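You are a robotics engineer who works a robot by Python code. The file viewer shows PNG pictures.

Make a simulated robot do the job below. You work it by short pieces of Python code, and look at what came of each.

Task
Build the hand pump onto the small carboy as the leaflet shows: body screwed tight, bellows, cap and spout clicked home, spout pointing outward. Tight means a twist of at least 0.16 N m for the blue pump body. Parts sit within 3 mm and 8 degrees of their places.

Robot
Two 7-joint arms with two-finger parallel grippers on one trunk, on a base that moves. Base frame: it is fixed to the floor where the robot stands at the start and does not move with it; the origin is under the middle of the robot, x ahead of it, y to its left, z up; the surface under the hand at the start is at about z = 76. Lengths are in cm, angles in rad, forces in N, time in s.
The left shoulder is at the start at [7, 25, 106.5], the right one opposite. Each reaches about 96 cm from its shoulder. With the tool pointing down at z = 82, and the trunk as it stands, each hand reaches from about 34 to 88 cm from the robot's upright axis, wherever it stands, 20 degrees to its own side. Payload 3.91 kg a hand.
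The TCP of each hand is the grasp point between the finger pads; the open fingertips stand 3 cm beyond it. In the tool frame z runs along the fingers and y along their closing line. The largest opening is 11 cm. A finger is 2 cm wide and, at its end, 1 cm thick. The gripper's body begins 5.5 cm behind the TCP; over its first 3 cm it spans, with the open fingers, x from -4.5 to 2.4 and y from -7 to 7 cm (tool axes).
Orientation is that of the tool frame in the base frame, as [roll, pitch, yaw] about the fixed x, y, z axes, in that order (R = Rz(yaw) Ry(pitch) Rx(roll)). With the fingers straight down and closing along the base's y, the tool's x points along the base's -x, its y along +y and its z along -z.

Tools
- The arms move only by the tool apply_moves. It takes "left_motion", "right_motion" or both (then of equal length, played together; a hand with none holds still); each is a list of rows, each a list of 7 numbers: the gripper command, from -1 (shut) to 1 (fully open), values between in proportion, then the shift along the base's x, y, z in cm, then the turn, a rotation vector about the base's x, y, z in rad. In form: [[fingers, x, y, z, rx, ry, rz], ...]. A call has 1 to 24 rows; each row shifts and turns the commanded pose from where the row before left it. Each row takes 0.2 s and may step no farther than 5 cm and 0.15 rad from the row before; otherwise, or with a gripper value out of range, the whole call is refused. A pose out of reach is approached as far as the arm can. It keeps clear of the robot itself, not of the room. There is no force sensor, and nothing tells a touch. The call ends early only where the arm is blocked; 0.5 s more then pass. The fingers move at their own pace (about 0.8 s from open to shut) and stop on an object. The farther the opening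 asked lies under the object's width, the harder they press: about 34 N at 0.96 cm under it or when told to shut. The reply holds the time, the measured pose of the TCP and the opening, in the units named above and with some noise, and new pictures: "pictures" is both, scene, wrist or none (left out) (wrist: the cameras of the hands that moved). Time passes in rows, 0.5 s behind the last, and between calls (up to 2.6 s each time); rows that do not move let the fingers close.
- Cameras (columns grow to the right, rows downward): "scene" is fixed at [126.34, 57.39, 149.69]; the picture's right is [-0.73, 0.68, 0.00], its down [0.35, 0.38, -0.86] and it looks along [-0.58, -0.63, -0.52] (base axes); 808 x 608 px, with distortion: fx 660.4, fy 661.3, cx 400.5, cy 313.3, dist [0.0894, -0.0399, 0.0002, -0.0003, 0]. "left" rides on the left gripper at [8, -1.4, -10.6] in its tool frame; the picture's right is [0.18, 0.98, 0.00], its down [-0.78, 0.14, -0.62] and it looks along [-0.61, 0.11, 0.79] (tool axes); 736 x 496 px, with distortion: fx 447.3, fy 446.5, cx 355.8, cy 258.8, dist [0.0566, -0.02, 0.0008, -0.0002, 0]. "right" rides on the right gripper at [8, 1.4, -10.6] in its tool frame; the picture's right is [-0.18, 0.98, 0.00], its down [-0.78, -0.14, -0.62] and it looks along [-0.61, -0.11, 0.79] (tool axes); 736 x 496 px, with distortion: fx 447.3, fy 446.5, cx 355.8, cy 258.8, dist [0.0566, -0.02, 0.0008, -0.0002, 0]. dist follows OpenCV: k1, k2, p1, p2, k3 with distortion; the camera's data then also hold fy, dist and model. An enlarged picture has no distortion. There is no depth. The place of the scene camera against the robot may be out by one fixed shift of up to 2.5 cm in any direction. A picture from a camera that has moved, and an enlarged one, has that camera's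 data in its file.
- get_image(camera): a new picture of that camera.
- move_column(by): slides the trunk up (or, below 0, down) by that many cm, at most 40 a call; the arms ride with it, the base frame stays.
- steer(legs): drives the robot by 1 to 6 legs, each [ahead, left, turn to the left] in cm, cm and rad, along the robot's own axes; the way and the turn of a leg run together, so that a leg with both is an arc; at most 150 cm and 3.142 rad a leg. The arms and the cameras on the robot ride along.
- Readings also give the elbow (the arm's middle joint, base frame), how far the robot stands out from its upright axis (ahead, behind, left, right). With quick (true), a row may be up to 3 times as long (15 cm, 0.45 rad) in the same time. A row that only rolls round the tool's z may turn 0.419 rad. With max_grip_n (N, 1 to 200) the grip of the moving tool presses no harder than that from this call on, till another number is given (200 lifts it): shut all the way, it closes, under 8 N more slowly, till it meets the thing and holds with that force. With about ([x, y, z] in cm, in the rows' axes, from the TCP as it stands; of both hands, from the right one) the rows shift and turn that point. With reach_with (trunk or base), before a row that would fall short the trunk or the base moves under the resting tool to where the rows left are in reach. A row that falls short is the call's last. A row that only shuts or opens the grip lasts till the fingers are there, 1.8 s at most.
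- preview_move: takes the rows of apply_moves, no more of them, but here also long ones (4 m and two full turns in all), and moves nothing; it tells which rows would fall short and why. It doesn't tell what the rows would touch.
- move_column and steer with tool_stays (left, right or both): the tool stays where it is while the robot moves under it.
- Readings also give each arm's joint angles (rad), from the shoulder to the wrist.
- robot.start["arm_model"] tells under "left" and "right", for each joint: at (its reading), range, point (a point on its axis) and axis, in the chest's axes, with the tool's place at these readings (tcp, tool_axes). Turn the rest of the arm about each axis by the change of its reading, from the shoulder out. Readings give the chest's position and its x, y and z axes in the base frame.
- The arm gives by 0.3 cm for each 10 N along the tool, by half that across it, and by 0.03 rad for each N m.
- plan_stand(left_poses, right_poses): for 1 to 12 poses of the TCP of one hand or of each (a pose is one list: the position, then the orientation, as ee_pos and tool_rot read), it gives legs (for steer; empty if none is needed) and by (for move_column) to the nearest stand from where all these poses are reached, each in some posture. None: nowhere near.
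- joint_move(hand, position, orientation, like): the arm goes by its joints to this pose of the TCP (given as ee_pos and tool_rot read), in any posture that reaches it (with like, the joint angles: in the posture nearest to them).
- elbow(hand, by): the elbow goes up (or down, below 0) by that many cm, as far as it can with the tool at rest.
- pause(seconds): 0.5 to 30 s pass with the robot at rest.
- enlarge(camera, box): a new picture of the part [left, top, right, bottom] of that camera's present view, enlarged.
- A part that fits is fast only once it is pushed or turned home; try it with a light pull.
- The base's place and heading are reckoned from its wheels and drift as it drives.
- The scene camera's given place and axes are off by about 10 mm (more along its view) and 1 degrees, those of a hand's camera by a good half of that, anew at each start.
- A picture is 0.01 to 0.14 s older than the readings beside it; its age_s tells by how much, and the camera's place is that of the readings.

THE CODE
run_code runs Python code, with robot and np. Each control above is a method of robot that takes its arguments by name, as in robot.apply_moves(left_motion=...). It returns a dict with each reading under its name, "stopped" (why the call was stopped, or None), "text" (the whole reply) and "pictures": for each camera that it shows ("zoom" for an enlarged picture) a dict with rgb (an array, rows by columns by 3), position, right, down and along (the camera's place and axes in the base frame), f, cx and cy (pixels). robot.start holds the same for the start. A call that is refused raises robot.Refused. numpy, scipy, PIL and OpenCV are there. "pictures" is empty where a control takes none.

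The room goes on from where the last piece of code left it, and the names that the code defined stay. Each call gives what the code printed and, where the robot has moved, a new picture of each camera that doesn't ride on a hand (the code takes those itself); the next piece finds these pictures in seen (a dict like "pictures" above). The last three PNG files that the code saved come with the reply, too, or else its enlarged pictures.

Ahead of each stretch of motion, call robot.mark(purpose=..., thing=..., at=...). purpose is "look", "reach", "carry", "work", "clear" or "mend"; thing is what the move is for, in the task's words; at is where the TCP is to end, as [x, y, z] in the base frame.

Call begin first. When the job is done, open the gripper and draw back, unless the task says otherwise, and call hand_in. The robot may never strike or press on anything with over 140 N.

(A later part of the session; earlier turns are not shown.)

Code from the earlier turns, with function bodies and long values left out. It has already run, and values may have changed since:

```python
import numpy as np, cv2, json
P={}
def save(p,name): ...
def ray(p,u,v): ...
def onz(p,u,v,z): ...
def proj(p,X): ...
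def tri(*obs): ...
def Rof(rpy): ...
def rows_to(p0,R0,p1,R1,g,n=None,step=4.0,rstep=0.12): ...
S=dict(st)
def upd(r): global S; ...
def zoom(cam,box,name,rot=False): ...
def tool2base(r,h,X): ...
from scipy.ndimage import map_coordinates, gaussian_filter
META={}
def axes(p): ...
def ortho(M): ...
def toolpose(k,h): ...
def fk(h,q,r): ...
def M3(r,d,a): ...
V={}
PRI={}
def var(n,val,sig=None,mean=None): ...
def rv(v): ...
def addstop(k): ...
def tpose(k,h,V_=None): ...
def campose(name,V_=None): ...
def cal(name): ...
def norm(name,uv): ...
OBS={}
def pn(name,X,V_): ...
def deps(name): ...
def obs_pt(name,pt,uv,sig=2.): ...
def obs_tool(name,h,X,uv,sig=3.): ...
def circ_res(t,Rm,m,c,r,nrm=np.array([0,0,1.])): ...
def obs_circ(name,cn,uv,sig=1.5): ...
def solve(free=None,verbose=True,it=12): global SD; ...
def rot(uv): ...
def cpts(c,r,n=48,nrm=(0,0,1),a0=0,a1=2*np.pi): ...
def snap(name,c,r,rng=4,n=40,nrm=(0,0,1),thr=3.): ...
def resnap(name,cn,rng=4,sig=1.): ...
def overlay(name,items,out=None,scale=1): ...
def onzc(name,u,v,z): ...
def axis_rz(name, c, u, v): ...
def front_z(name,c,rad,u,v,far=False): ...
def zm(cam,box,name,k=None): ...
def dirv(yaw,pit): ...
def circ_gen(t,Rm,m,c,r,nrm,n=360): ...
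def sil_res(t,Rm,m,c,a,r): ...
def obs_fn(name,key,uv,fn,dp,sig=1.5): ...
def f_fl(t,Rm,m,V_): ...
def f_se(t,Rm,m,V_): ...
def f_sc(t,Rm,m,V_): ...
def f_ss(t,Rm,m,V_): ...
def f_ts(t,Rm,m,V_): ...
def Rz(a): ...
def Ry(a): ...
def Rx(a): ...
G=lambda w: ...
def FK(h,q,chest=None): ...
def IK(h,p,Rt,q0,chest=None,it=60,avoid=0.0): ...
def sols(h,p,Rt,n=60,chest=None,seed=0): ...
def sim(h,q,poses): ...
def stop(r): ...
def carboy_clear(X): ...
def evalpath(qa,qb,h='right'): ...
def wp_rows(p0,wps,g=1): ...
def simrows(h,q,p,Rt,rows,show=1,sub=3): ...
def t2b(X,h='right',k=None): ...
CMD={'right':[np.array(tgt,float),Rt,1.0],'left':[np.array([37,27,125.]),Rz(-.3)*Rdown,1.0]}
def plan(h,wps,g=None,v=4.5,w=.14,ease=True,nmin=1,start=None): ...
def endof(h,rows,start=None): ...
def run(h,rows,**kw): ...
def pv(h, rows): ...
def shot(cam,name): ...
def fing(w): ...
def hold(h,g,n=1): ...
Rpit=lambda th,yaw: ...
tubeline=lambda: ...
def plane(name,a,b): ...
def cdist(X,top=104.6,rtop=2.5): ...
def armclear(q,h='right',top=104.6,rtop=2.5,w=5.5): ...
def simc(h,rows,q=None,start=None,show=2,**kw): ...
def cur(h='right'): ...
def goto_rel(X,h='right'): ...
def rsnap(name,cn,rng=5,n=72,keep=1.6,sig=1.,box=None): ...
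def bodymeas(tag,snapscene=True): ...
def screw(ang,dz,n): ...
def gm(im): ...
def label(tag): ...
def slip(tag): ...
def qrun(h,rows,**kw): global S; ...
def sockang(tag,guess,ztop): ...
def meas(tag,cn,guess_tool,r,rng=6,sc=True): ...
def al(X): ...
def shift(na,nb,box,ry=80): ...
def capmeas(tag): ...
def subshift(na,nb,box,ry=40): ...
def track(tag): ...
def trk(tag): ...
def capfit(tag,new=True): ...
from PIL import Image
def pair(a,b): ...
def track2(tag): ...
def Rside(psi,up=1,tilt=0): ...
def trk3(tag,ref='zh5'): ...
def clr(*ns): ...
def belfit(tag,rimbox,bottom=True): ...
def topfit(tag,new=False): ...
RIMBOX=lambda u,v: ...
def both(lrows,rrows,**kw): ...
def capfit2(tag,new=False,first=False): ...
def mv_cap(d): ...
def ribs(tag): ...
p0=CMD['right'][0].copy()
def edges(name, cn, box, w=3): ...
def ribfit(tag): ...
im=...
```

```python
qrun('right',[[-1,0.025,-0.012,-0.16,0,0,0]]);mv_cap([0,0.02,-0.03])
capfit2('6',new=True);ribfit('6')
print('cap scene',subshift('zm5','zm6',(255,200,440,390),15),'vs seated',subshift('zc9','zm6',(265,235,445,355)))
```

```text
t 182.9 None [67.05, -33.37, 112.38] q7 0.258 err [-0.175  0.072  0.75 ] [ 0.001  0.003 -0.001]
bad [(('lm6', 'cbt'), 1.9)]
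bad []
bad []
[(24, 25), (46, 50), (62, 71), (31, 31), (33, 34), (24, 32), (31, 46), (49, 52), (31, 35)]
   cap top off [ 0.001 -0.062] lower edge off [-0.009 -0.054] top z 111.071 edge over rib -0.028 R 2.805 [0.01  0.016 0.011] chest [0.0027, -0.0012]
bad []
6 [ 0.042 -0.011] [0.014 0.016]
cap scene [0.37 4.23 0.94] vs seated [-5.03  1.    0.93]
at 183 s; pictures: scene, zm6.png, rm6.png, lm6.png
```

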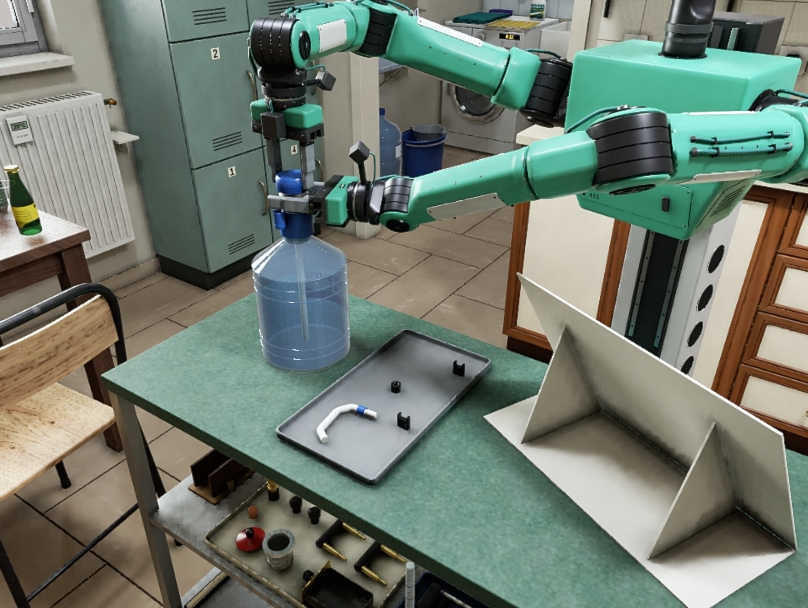

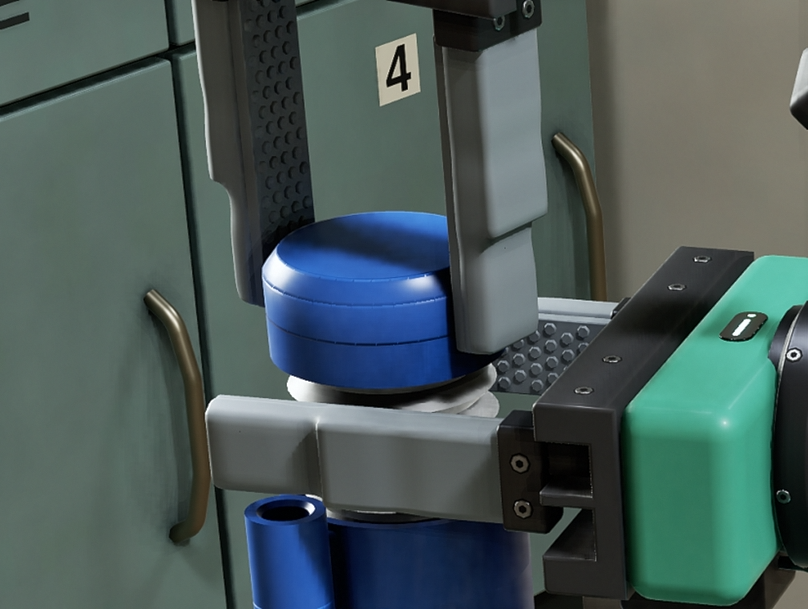

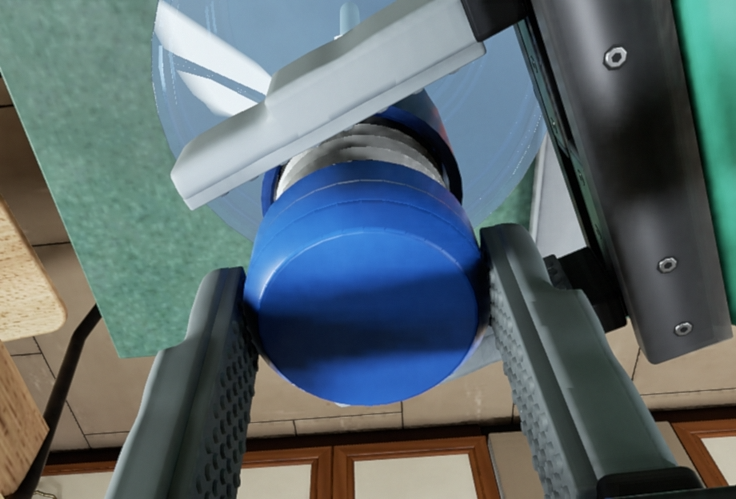

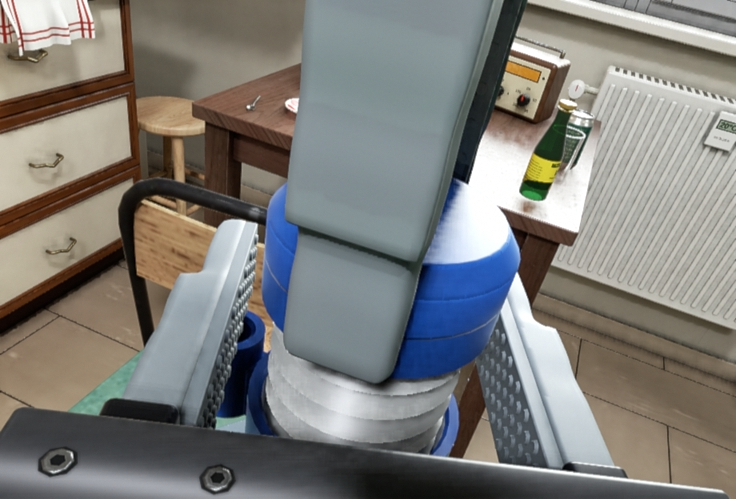

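```python
im=np.vstack([cv2.resize(P['zm'+t_]['rgb'][350:430,275:515],None,fx=4,fy=4,interpolation=cv2.INTER_CUBIC) for t_ in '156']);Image.fromarray(im).save('o1.png')
im=np.hstack([cv2.resize(P['lm'+t_]['rgb'][300:460,235:485],None,fx=3,fy=3,interpolation=cv2.INTER_CUBIC) for t_ in '56']);Image.fromarray(im).save('o2.png')
def lredge(n,rows_,x0,x1,sign):
    A=P[n]['rgb'].astype(float).mean(2);out=[]
    for y in rows_:
        g=np.diff(gaussian_filter(A[y,x0:x1],1))*sign;i=g.argmax();out.append(x0+i+.5+((g[i-1]-g[i+1])/(2*(g[i-1]-2*g[i]+g[i+1])) if 0<i<len(g)-1 else 0))
    return np.array(out)
for n in ['zk4','zk6','zm1','zm2','zm3','zm4','zm5','zm6','zc3','zc5','zc9','zc34','zc35','zc36']:
    e=lredge(n,range(378,396),281,302,1);c=np.polyfit(np.arange(378,396)[e<e.min()+2.5],e[e<e.min()+2.5],2);y=-c[1]/2/c[0]
    print(n,'rib2 left tip',round(np.polyval(c,y),2),round(y,2))
```

```text
zk4 rib2 left tip 288.66 385.01
zk6 rib2 left tip 51.14 -154.68
zm1 rib2 left tip 288.47 383.23
zm2 rib2 left tip 288.47 383.26
zm3 rib2 left tip 288.04 383.3
zm4 rib2 left tip 288.07 383.59
zm5 rib2 left tip 288.19 383.6
zm6 rib2 left tip 286.55 384.61
zc3 rib2 left tip 288.47 383.03
zc5 rib2 left tip 290.18 384.17
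zc9 rib2 left tip 290.29 383.72
zc34 rib2 left tip 287.86 384.24
zc35 rib2 left tip 286.62 384.44
zc36 rib2 left tip 288.37 384.14
at 183 s; pictures: o1.png, o2.png
```

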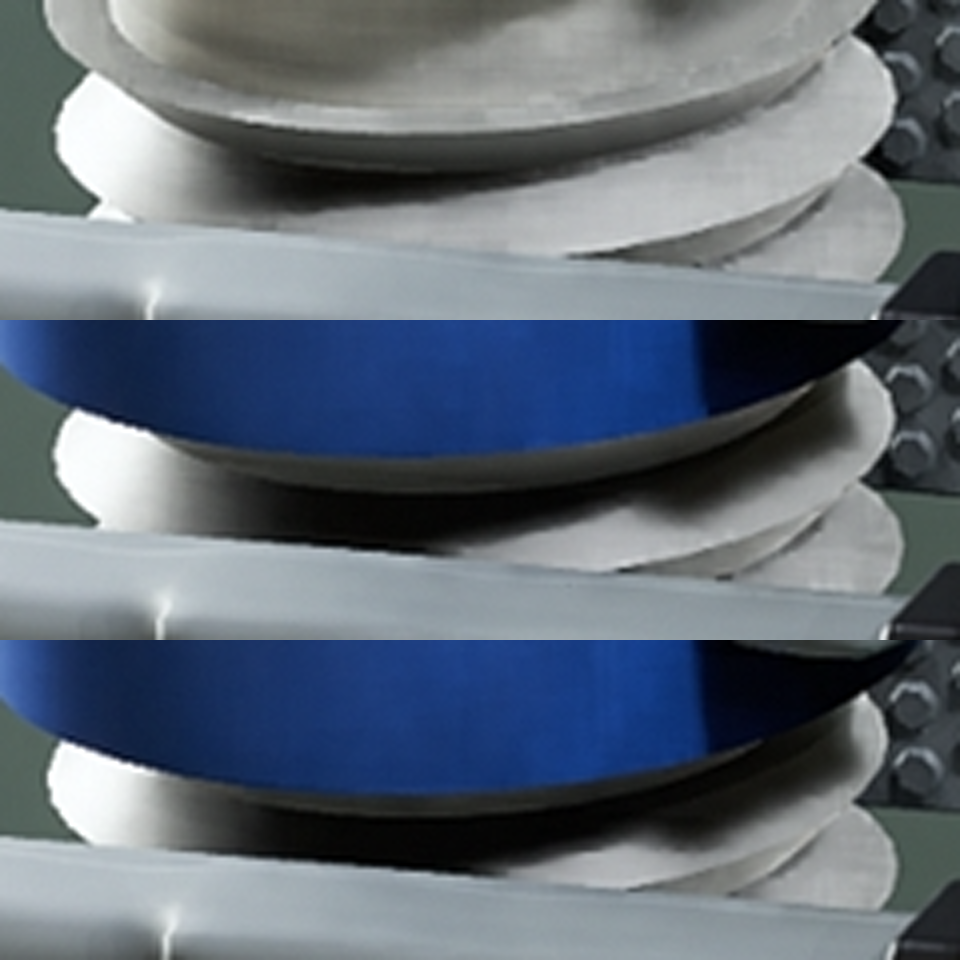

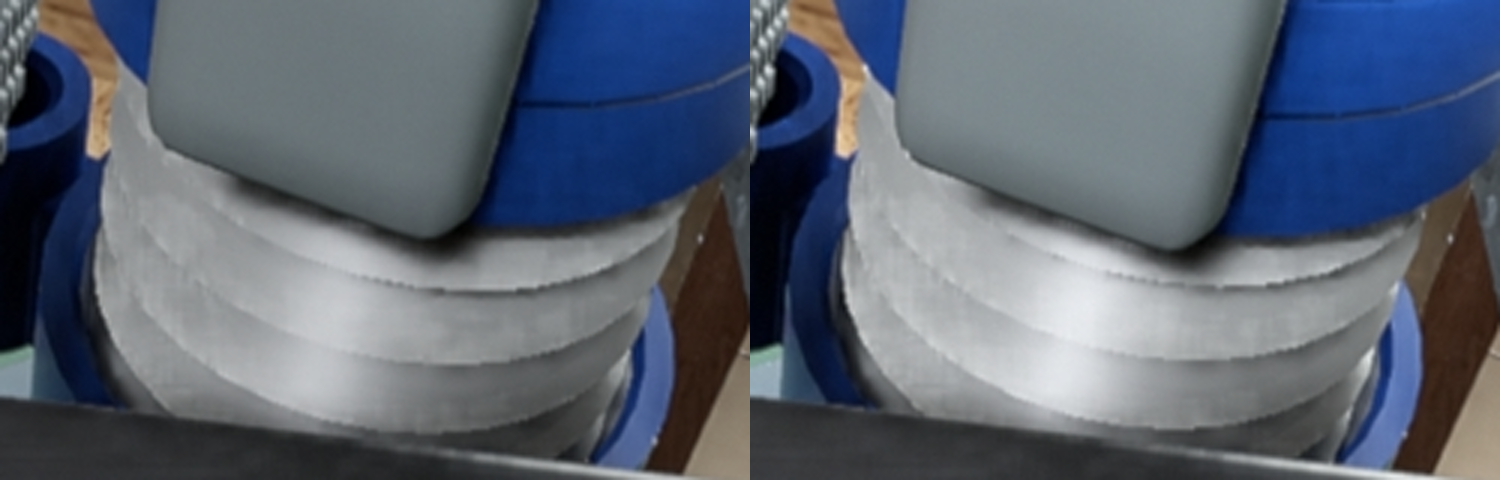

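```python
def tip2(n):
    ys=np.arange(378,396);e=lredge(n,ys,281,302,1);ok=np.abs(e-np.median(np.sort(e)[:6]))<2.5;c=np.polyfit(ys[ok],e[ok],2);y=-c[1]/2/c[0]
    return np.round([np.polyval(c,y)-288.47,y-383.2],2)
qrun('right',[[-1,-0.03,0.0,0.3,0,0,0],[-1,-0.03,0,0.29,0,0,0]])
capfit2('7',new=True);ribfit('7');print('rib tip from fast place',tip2('zm7'),'cap',subshift('zm6','zm7',(255,200,440,390),15))
```

```text
t 183.6 None [67.18, -33.44, 112.28] q7 0.257 err [0.015 0.002 0.06 ] [ 0.002  0.008 -0.002]
bad [(('lm7', 'cbt'), 1.7)]
bad [(('lm7', 'cbt'), 1.7)]
bad []
[(21, 24), (34, 38), (63, 72), (31, 31), (21, 21), (20, 26), (41, 45), (33, 36), (32, 35)]
   cap top off [-0.019 -0.165] lower edge off [-0.026 -0.168] top z 111.041 edge over rib -0.067 R 2.804 [0.011 0.019 0.011] chest [0.0039, -0.0017]
bad []
7 [-0.019 -0.06 ] [0.016 0.016]
rib tip from fast place [-6.64  1.6 ] cap [-5.25 -0.04  0.98]
at 184 s; pictures: scene, zm7.png, rm7.png, lm7.png
```

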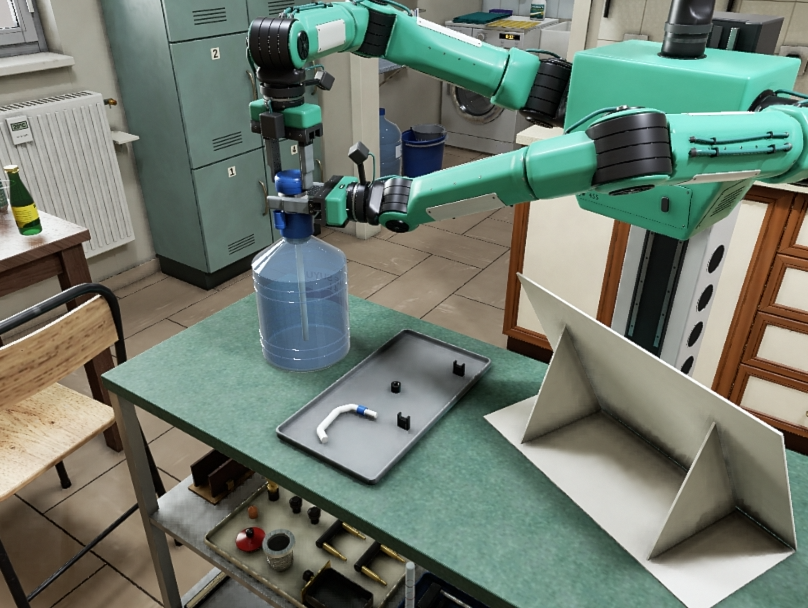

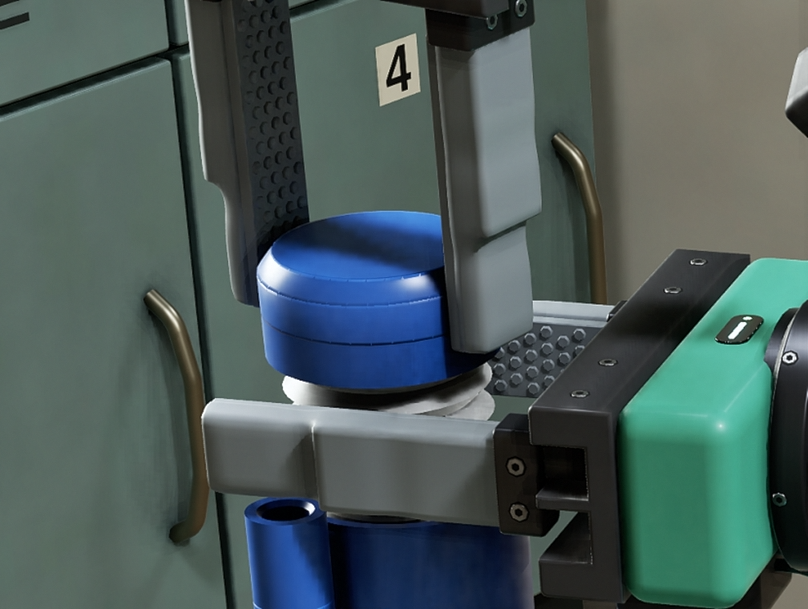

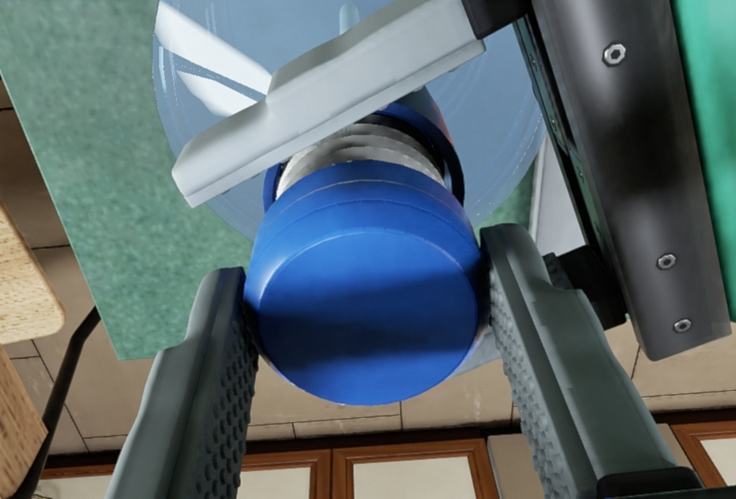

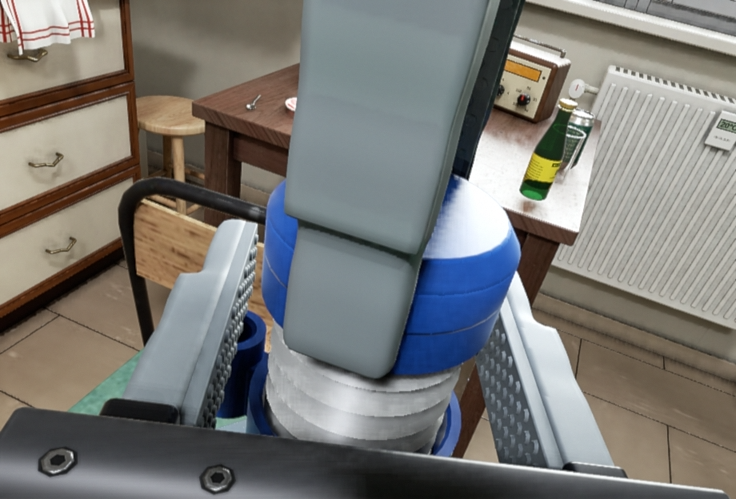

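```python
pl=CMD['left'][0].copy()
robot.mark(purpose='mend',thing='bellows, by its ribs',at=[float(x) for x in pl])
g=G(6.6);p0=CMD['right'][0].copy()
rrows=[[g,0,0,0,0,0,0]]+plan('right',[(np.array([p0[0]-0.05,p0[1]+0.1,123.0]),None)],g=g,v=2.4)
lrows=[[G(6.4),0,0,-0.06,0,0,0],[G(6.4),0,0,0,0,0,0],[G(5.6),0,0,0,0,0,0],[G(5.2),0,0,0,0,0,0],[G(4.8),0,0,0,0,0,0],[-1,0,0,0,0,0,0],[-1,0,0,0,0,0,0]]
both(lrows,rrows,max_grip_n=200)
zm('scene',[245,140,345,225],'zm8');zm('right',[230,0,530,220],'rm8');zm('left',[160,0,560,400],'lm8')
print(tip2('zm8'),subshift('zc33','zm8',(255,205,515,385),25))
```

```text
t 185.7 stopped None
left [67.05, -33.38, 107.43] [-1.648, -1.566, -2.455] gap 4.82 q [1.723, -0.206, -2.039, 1.218, -0.476, -0.536, -0.691] elb [45.62, 15.17, 121.79]
right [67.08, -33.4, 123.07] [3.141, -0.002, -2.843] gap 6.59 q [2.155, 0.686, -1.89, 1.218, 1.963, -1.785, 0.202] elb [34.03, -48.82, 133.79]
[-2.52  7.19] [0.7  5.11 0.75]
at 186 s; pictures: scene, zm8.png, rm8.png, lm8.png
```

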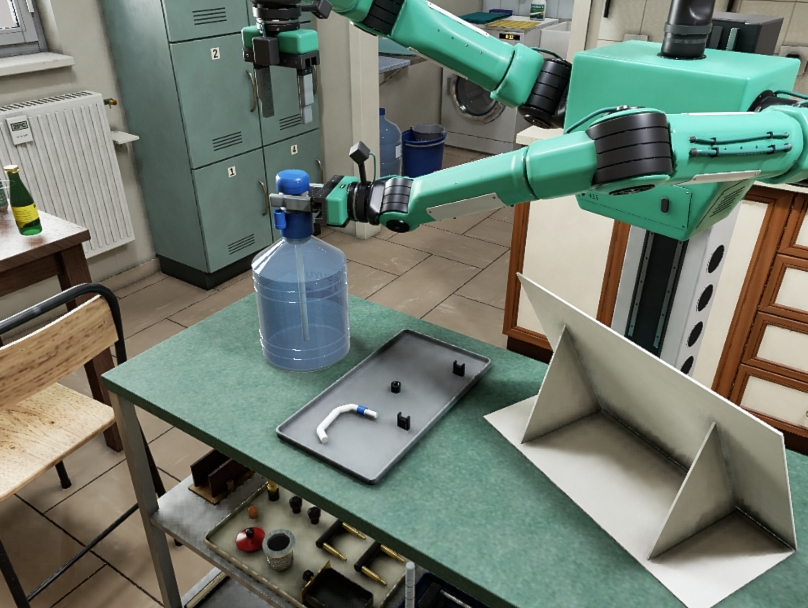

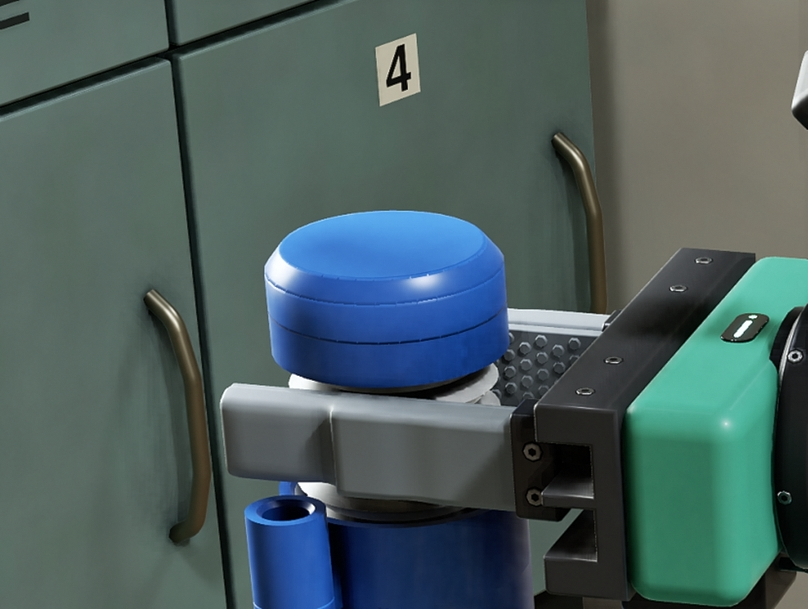

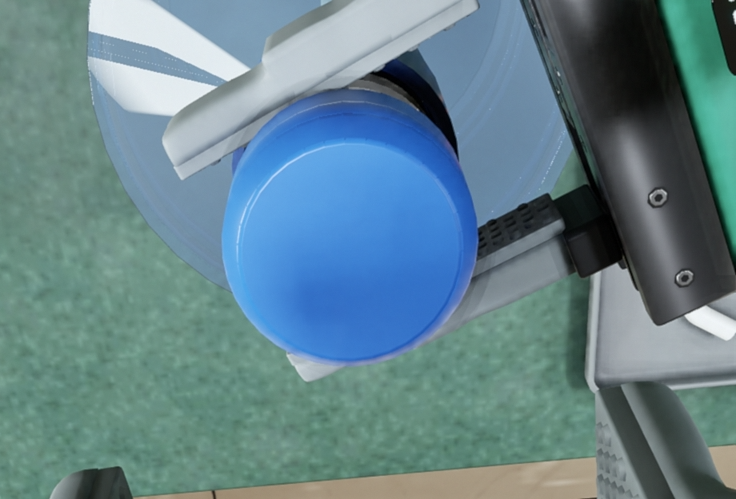

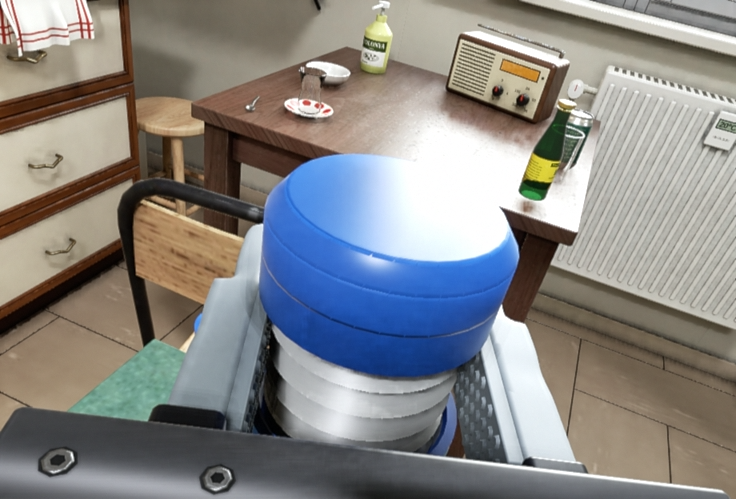

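```python
def capfit3(tag,new=True,show=False):
    z,r_='zm'+tag,'rm'+tag
    if new: zm('scene',[245,140,345,225],z);zm('right',[230,0,530,220],r_)
    k=META[z][1];nr=f'n_right{k}';PRI[nr]=(np.zeros(6),np.array([.15,.15,.15,.003,.003,.003]))
    if tag!='8':
        t0,R0=tpose(KR8,'right');t1,R1=toolpose(k,'right');V[nr][:3]=t0-t1;V[nr][3:]=cv2.Rodrigues(R0@R1.T)[0].ravel()
    uz=proj(cal(z),V['cbt'][:3])
    for it in range(3):
        w=(7,4,2.5)[it]
        o=[rsnap(z,'cbt',w,box=lambda u,v:v>uz[1]+6 and u<495),rsnap(z,'cm',w),rsnap(r_,'cm',w),rsnap(r_,'bf',min(w,4),n=200,box=lambda u,v:(u>412 and 60<v<150) or (u<243 and 152<v<172))]
        OBS[(z,'link')]=(lambda V_:np.r_[(V_['cm'][:2]-V_['cbt'][:2])/.02,(V_['cm'][2]-V_['cbt'][2]-2.485)/.02],['cm','cbt'])
        solve(free=['cm','cbt',nr],verbose=False)
    print(o,'\n   cap top off',V['cm'][:2]-V['rib'][:2],'top z',V['cm'][2].round(3),SD['cm'][:3],'px vs 8',subshift('zm8',z,(255,205,515,385),25),'right px vs 8',subshift('rm8',r_,(225,135,480,365),25),'bg',subshift('rm8',r_,(80,20,170,280),15),'chest',S['chest axes'][2][:2]);clr(z,r_)
    if show: overlay(r_,[cpts(V['cm'][:3],2.41),cpts(V['bf'][:3],2.94)],'o2')
V['cm'][:3]=[67.085,-33.415,111.09];V['cbt'][:3]=V['cm'][:3]-[0,0,2.485];mv_cap([0,0,0])
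capfit3('8',False,True);KR8=META['zm8'][1]
p0=CMD['left'][0].copy()
robot.mark(purpose='mend',thing='lift the bellows clear and set it back',at=[float(p0[0]),float(p0[1]),float(p0[2]+0.45)])
rows=[[-1,0,0,dz,0,0,0] for dz in (0.5,1.3,1.8,1.3,0.4,-0.4,-1.2,-1.4,-1.0,-0.55,-0.3)]
qrun('left',rows);mv_cap([0,0,0.45]);capfit3('9')
```

```text
bad []
bad []
bad []
[(30, 30), (70, 70), (71, 71), (31, 31)] 
   cap top off [0.015 0.014] top z 111.123 [0.021 0.025 0.014] px vs 8 [-0. -0.  1.] right px vs 8 [0. 0. 1.] bg [ 0. -0.  1.] chest [0.0039, -0.0018]
t 188.3 None [67.24, -33.52, 107.65] q7 -0.691 err [ 0.075  0.017 -0.05 ] [-0.     0.003  0.001]
bad []
bad []
bad []
[(34, 34), (70, 70), (68, 68), (31, 31)] 
   cap top off [ 0.108 -0.035] top z 111.366 [0.021 0.026 0.014] px vs 8 [-5.22 -9.53  0.96] right px vs 8 [-3.78  8.26  0.91] bg [-0.86  0.25  0.91] chest [0.0042, -0.0018]
at 188 s; pictures: scene, o2.png, zm9.png, rm9.png
```

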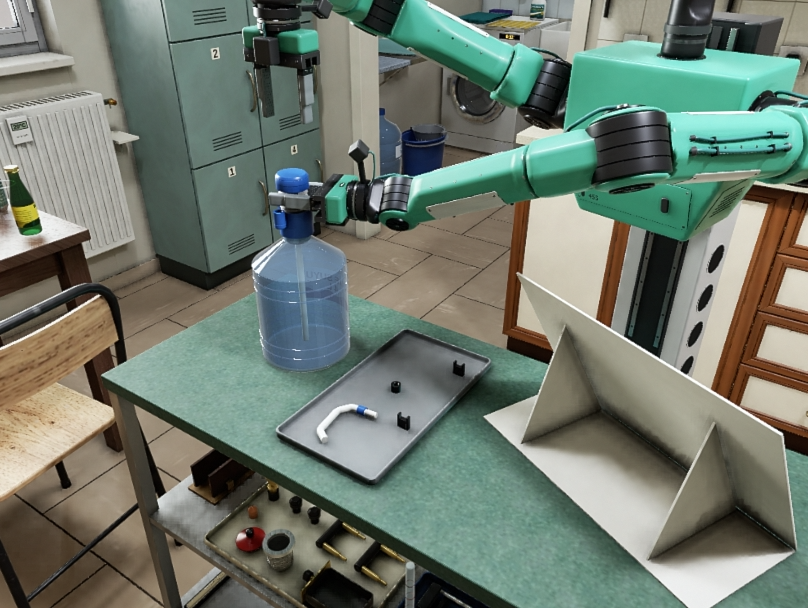

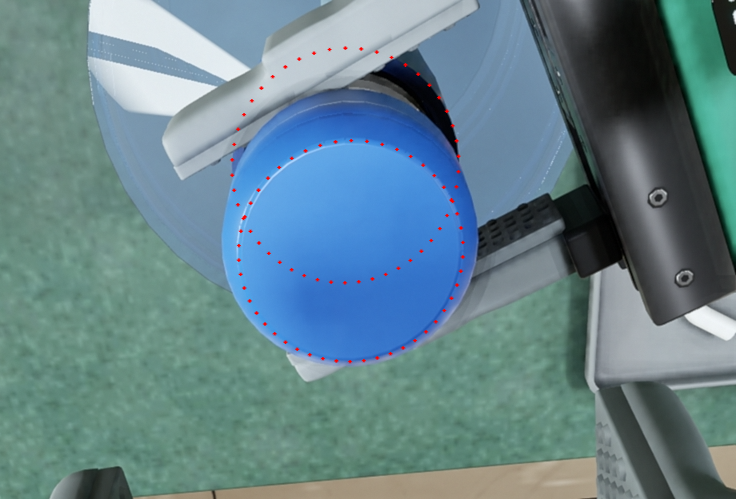

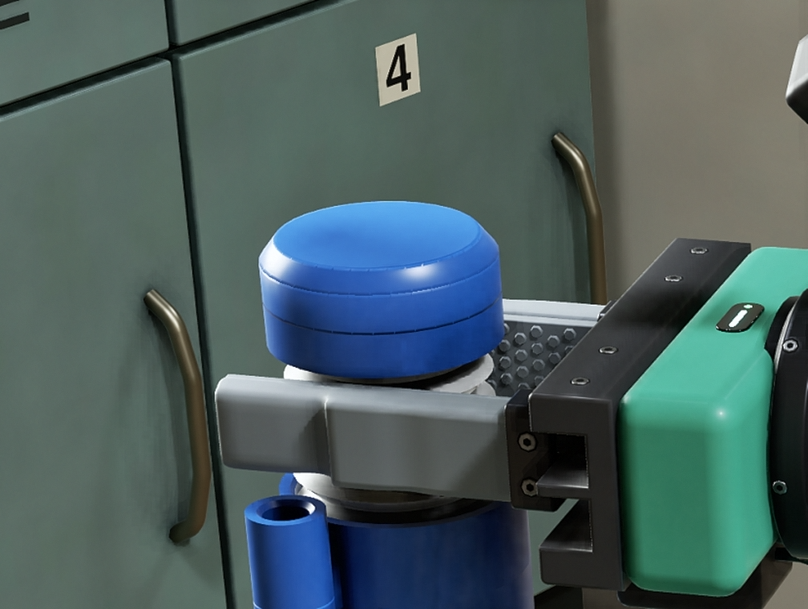

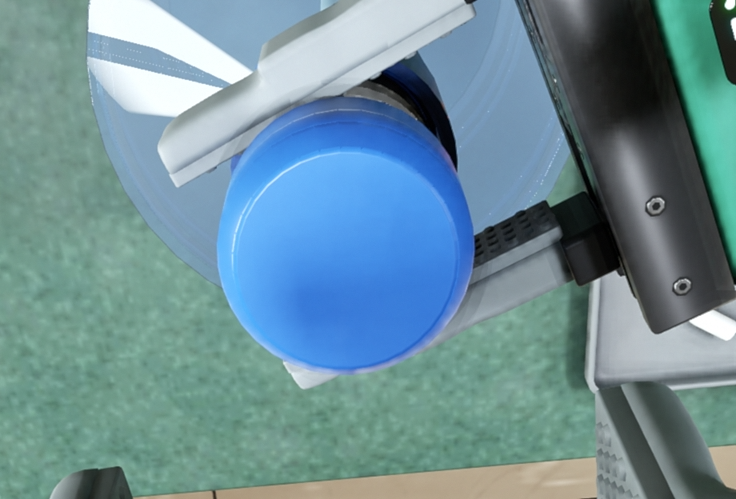

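```python
qrun('left',[[-1,-0.095,0.035,-0.07,0,0,0]]);mv_cap([-0.095,0.035,-0.07]);capfit3('10')
```

```text
t 188.8 None [67.21, -33.49, 107.68] q7 -0.693 err [0.14  0.012 0.05 ] [-0.001  0.003 -0.   ]
bad []
bad []
bad []
[(30, 30), (71, 71), (69, 72), (31, 31)] 
   cap top off [ 0.094 -0.006] top z 111.372 [0.021 0.026 0.014] px vs 8 [-4.16 -9.73  0.98] right px vs 8 [-0.9   6.84  0.91] bg [-0.07  0.07  0.94] chest [0.0045, -0.0019]
at 189 s; pictures: scene, zm10.png, rm10.png
```

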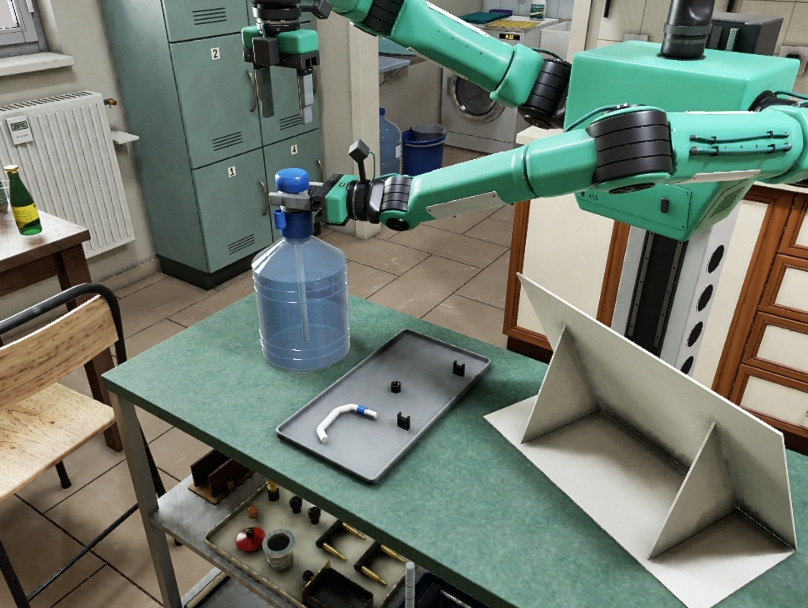

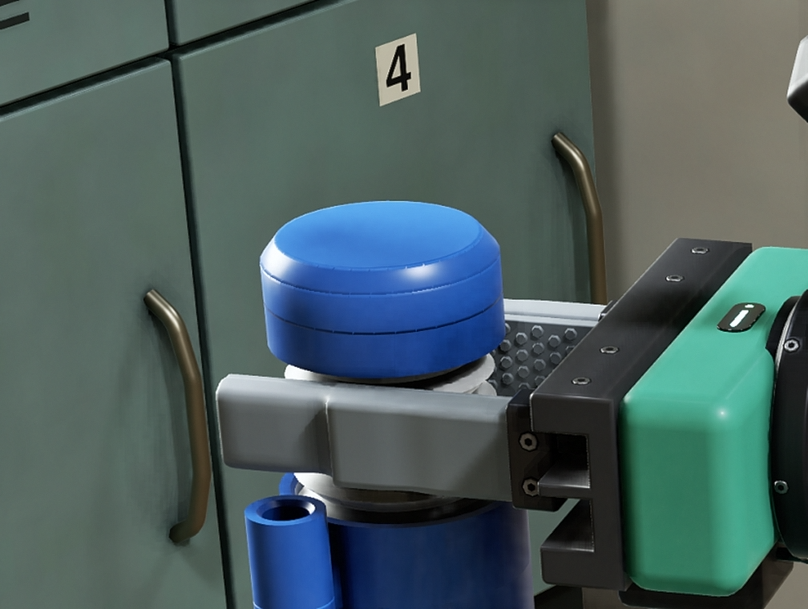

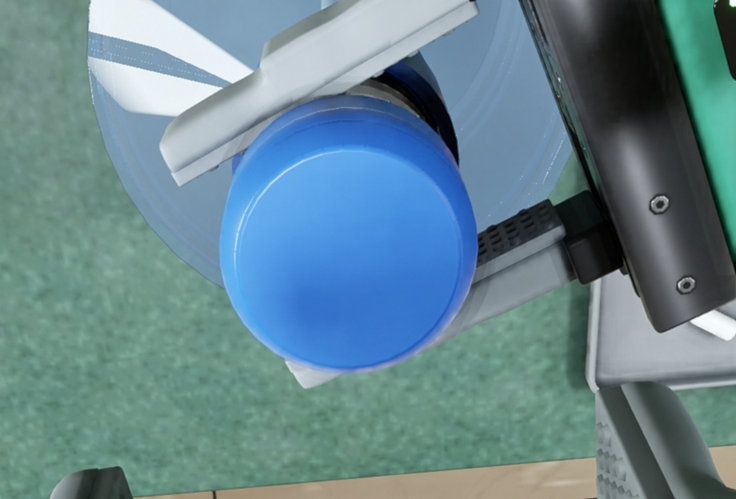

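```python
qrun('left',[[-1,-0.095,0.01,-0.05,0,0,0]]);mv_cap([-0.08,0.01,-0.05]);capfit3('11')
```

```text
t 189.3 None [66.97, -33.47, 107.64] q7 -0.696 err [-0.005  0.022  0.06 ] [-0.001  0.     0.001]
bad []
bad []
bad []
[(29, 29), (70, 72), (56, 71), (31, 31)] 
   cap top off [-0.03  0.03] top z 111.351 [0.021 0.026 0.014] px vs 8 [ 1.66 -9.75  0.98] right px vs 8 [ 0.3  -0.2   0.89] bg [-0.23 -0.    0.98] chest [0.0046, -0.0019]
at 189 s; pictures: scene, zm11.png, rm11.png
```

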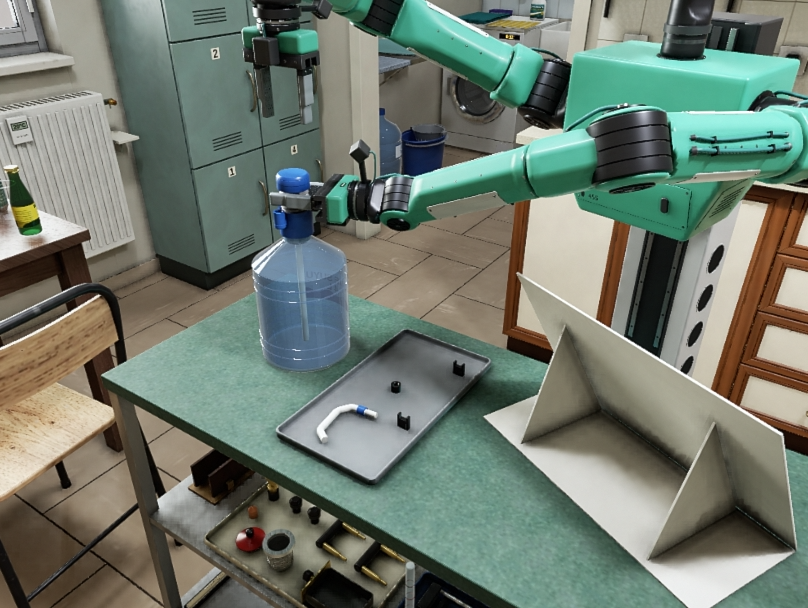

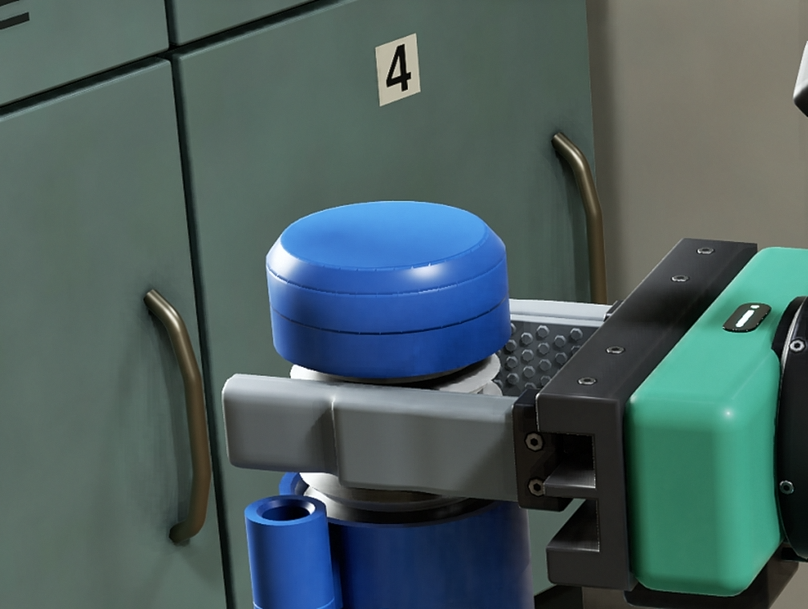

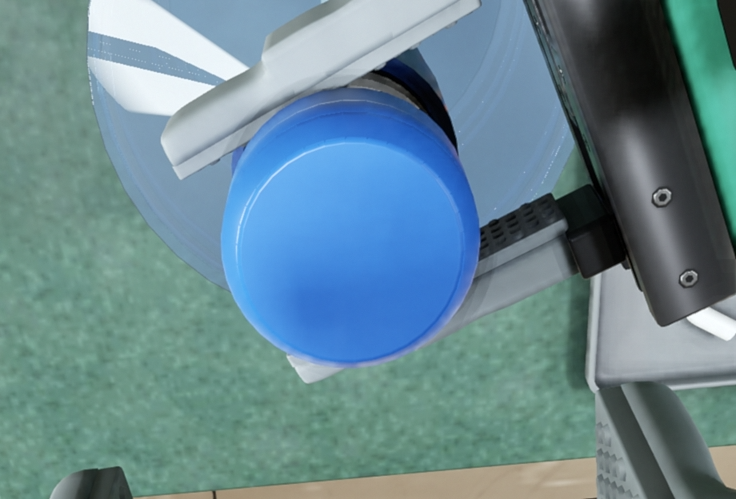

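```python
p0=CMD['left'][0].copy()
robot.mark(purpose='work',thing='press the bellows home',at=[float(p0[0]),float(p0[1]),float(p0[2]-0.22)])
qrun('left',[[-1,0.06,-0.04,-0.355,0,0,0],[-1,0.05,-0.025,-0.28,0,0,0]]);mv_cap([0.03,-0.03,-0.21]);capfit3('12')
LB=(290,478,470,528)
print('low ribs vs fast state',subshift('zk4','zm12',LB,8),subshift('zk4','zm8',LB,8),'rib2 right',subshift('zk4','zm12',(470,365,505,408),8))
```

```text
t 190.0 None [67.02, -33.46, 107.25] q7 -0.695 err [-0.065  0.097  0.305] [-0.003 -0.002 -0.001]
bad []
bad []
bad []
[(30, 30), (65, 69), (56, 71), (30, 30)] 
   cap top off [0.018 0.032] top z 111.13 [0.021 0.025 0.014] px vs 8 [0.89 0.   0.99] right px vs 8 [-0.83  1.35  0.97] bg [-0.34  1.19  0.98] chest [0.0036, -0.0016]
low ribs vs fast state [ 0.31 -0.37  0.96] [-0.04 -0.18  0.97] rib2 right [0.69 0.28 0.56]
at 190 s; pictures: scene, zm12.png, rm12.png
```

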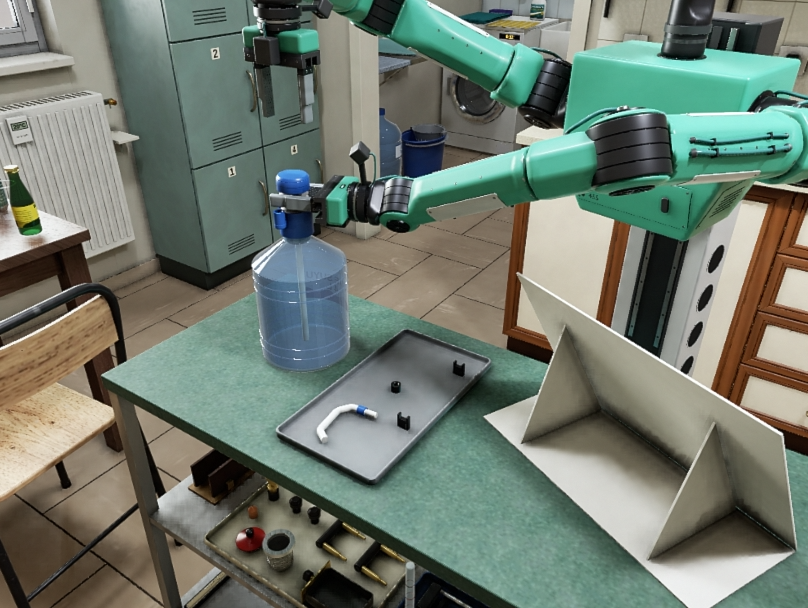

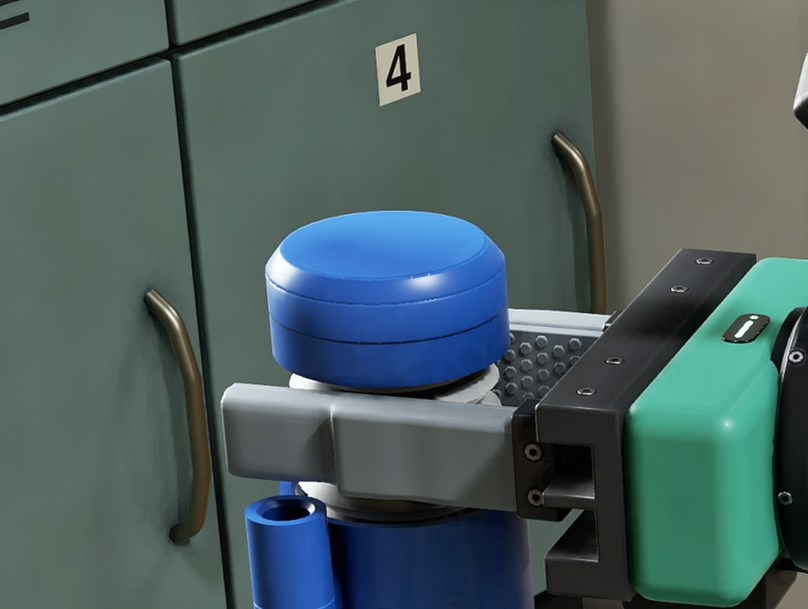

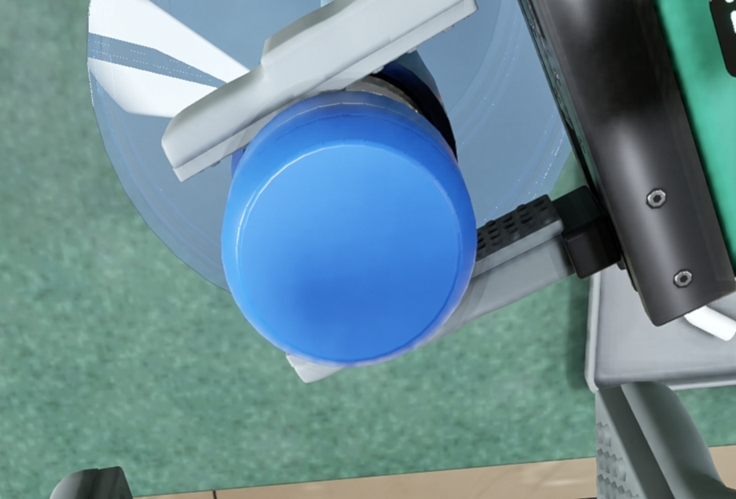

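```python
robot.mark(purpose='work',thing='light pull on the bellows',at=[float(p0[0]),float(p0[1]),float(p0[2]-0.2)])
qrun('left',[[-1,-0.05,0.025,0.28,0,0,0],[-1,-0.05,0.025,0.29,0,0,0]]);capfit3('13')
print('low ribs vs fast state',subshift('zk4','zm13',LB,8))
```

```text
t 190.7 None [67.02, -33.47, 107.25] q7 -0.7 err [ 0.035  0.037 -0.265] [-0.002  0.001  0.002]
bad []
bad []
bad []
[(29, 29), (68, 71), (60, 71), (32, 32)] 
   cap top off [0.005 0.012] top z 111.125 [0.022 0.025 0.014] px vs 8 [ 0.36 -0.21  0.98] right px vs 8 [ 0.89 -3.84  0.92] bg [-0.39 -1.5   0.96] chest [0.0054, -0.0022]
low ribs vs fast state [-0.2  -0.51  0.94]
at 191 s; pictures: scene, zm13.png, rm13.png
```

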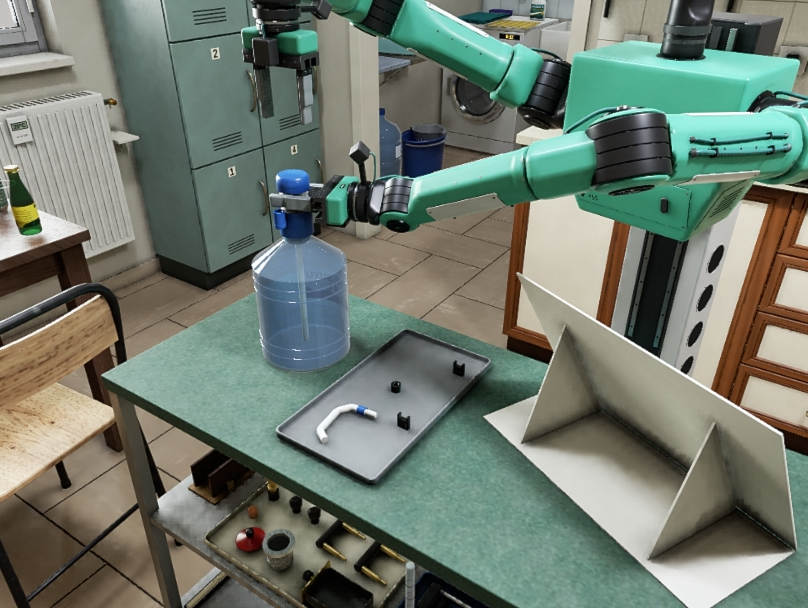

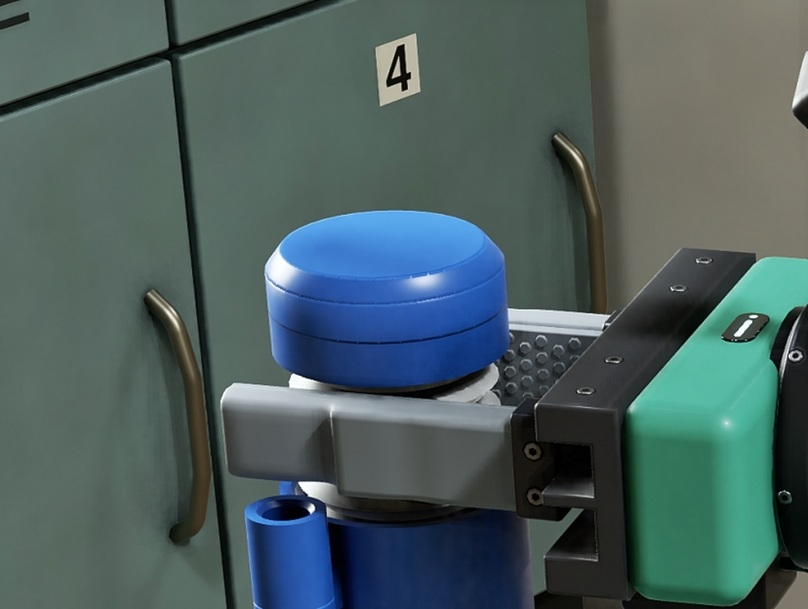

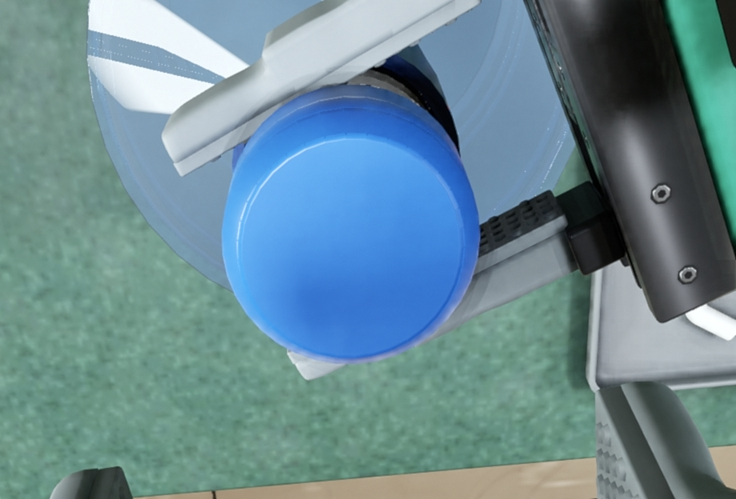

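```python
tg=np.array([67.2,-33.42,112.3])
robot.mark(purpose='work',thing='light pull on the cap',at=[67.2,-33.42,112.6])
rrows=plan('right',[(tg,None)],g=G(6.5),v=2.4)
lrows=[[-1,0.044,-0.022,-0.24,0,0,0]]
both(lrows,rrows)
zm('scene',[245,140,345,225],'zm14');zm('right',[200,10,560,370],'rm14')
print(subshift('zm8','zm14',(255,205,440,385),25),S['chest axes'][2],'right cam vs gripped',subshift('rm6','rm14',(270,160,460,400),25))
```

```text
t 192.3 stopped None
left [67.02, -33.47, 107.25] [-1.65, -1.566, -2.45] gap 4.82 q [1.721, -0.208, -2.037, 1.22, -0.471, -0.538, -0.7] elb [45.24, 15.04, 121.75]
right [67.2, -33.38, 112.17] [3.14, -0.006, -2.843] gap 6.51 q [2.037, 0.759, -1.939, 1.374, 1.902, -1.604, 0.26] elb [34.23, -51.25, 129.7]
[ 0.12 -0.15  0.79] [0.0045, -0.0015, 1.0] right cam vs gripped [-0.4   1.64  0.53]
at 192 s; pictures: scene, zm14.png, rm14.png
```

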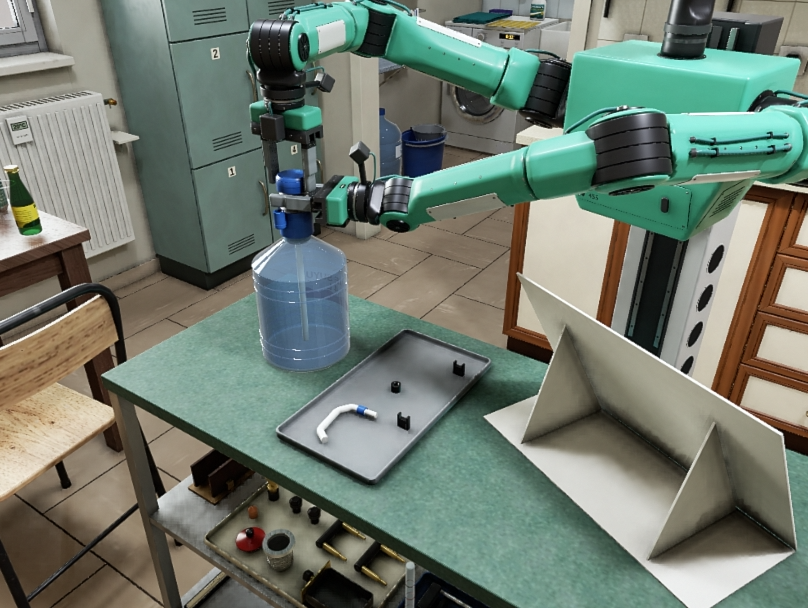

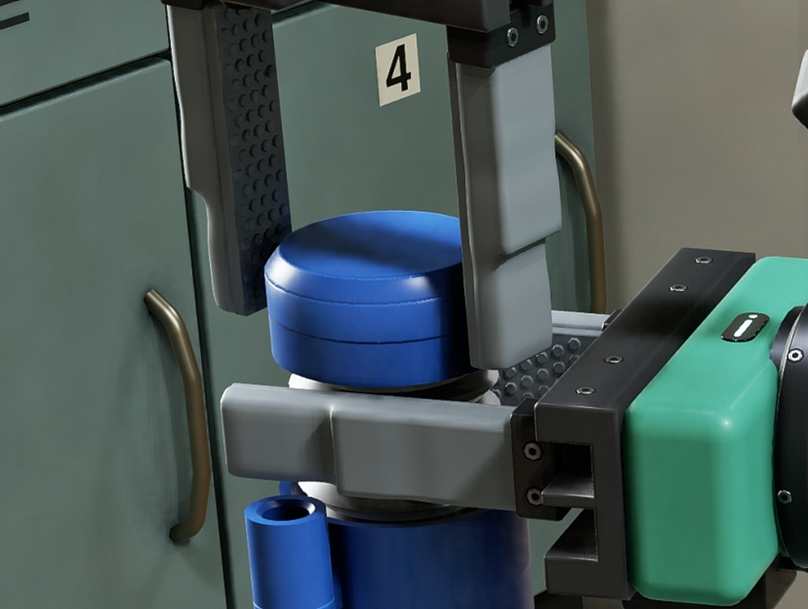

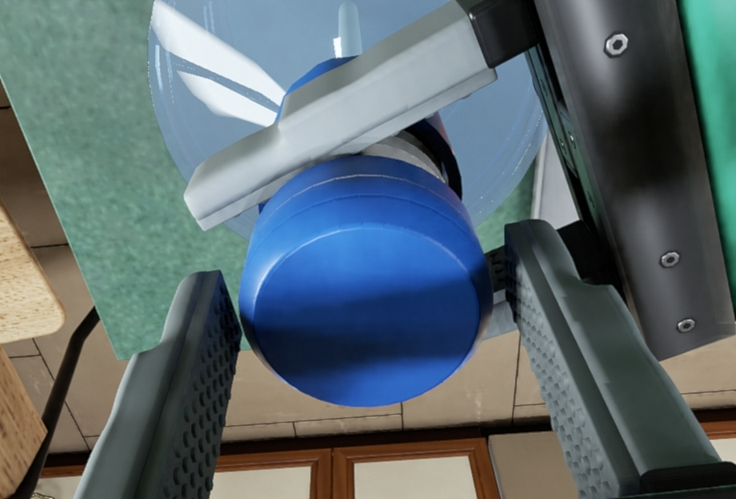

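```python
qrun('right',[[-1,0,0,0,0,0,0]],max_grip_n=2);zm('scene',[245,140,345,225],'zm15');print(S['right_finger_gap'],S['left_finger_gap'],'cap',subshift('zm14','zm15',(275,235,440,385),25))
qrun('right',[[-1,0,0,0.17,0,0,0]]*2);zm('scene',[245,140,345,225],'zm16')
print(S['right_finger_gap'],'cap',subshift('zm15','zm16',(275,235,440,385),25),'finger',subshift('zm15','zm16',(470,30,560,260),25),'low ribs',subshift('zm13','zm16',LB,8),S['chest axes'][2])
```

```text
t 193.9 None [67.37, -33.39, 111.99] q7 0.257 err [ 0.17  0.03 -0.31] [-0.     0.006 -0.   ]
5.47 4.82 cap [-0.74  0.03  0.97]
t 194.6 None [67.24, -33.47, 112.62] q7 0.255 err [ 0.04 -0.05 -0.02] [ 0.     0.004 -0.001]
5.48 cap [ -3.39 -20.99   0.92] finger [ -3.11 -21.1    0.94] low ribs [-0.26 -0.07  0.99] [0.0045, -0.0013, 1.0]
at 195 s; pictures: scene, zm15.png, zm16.png
```

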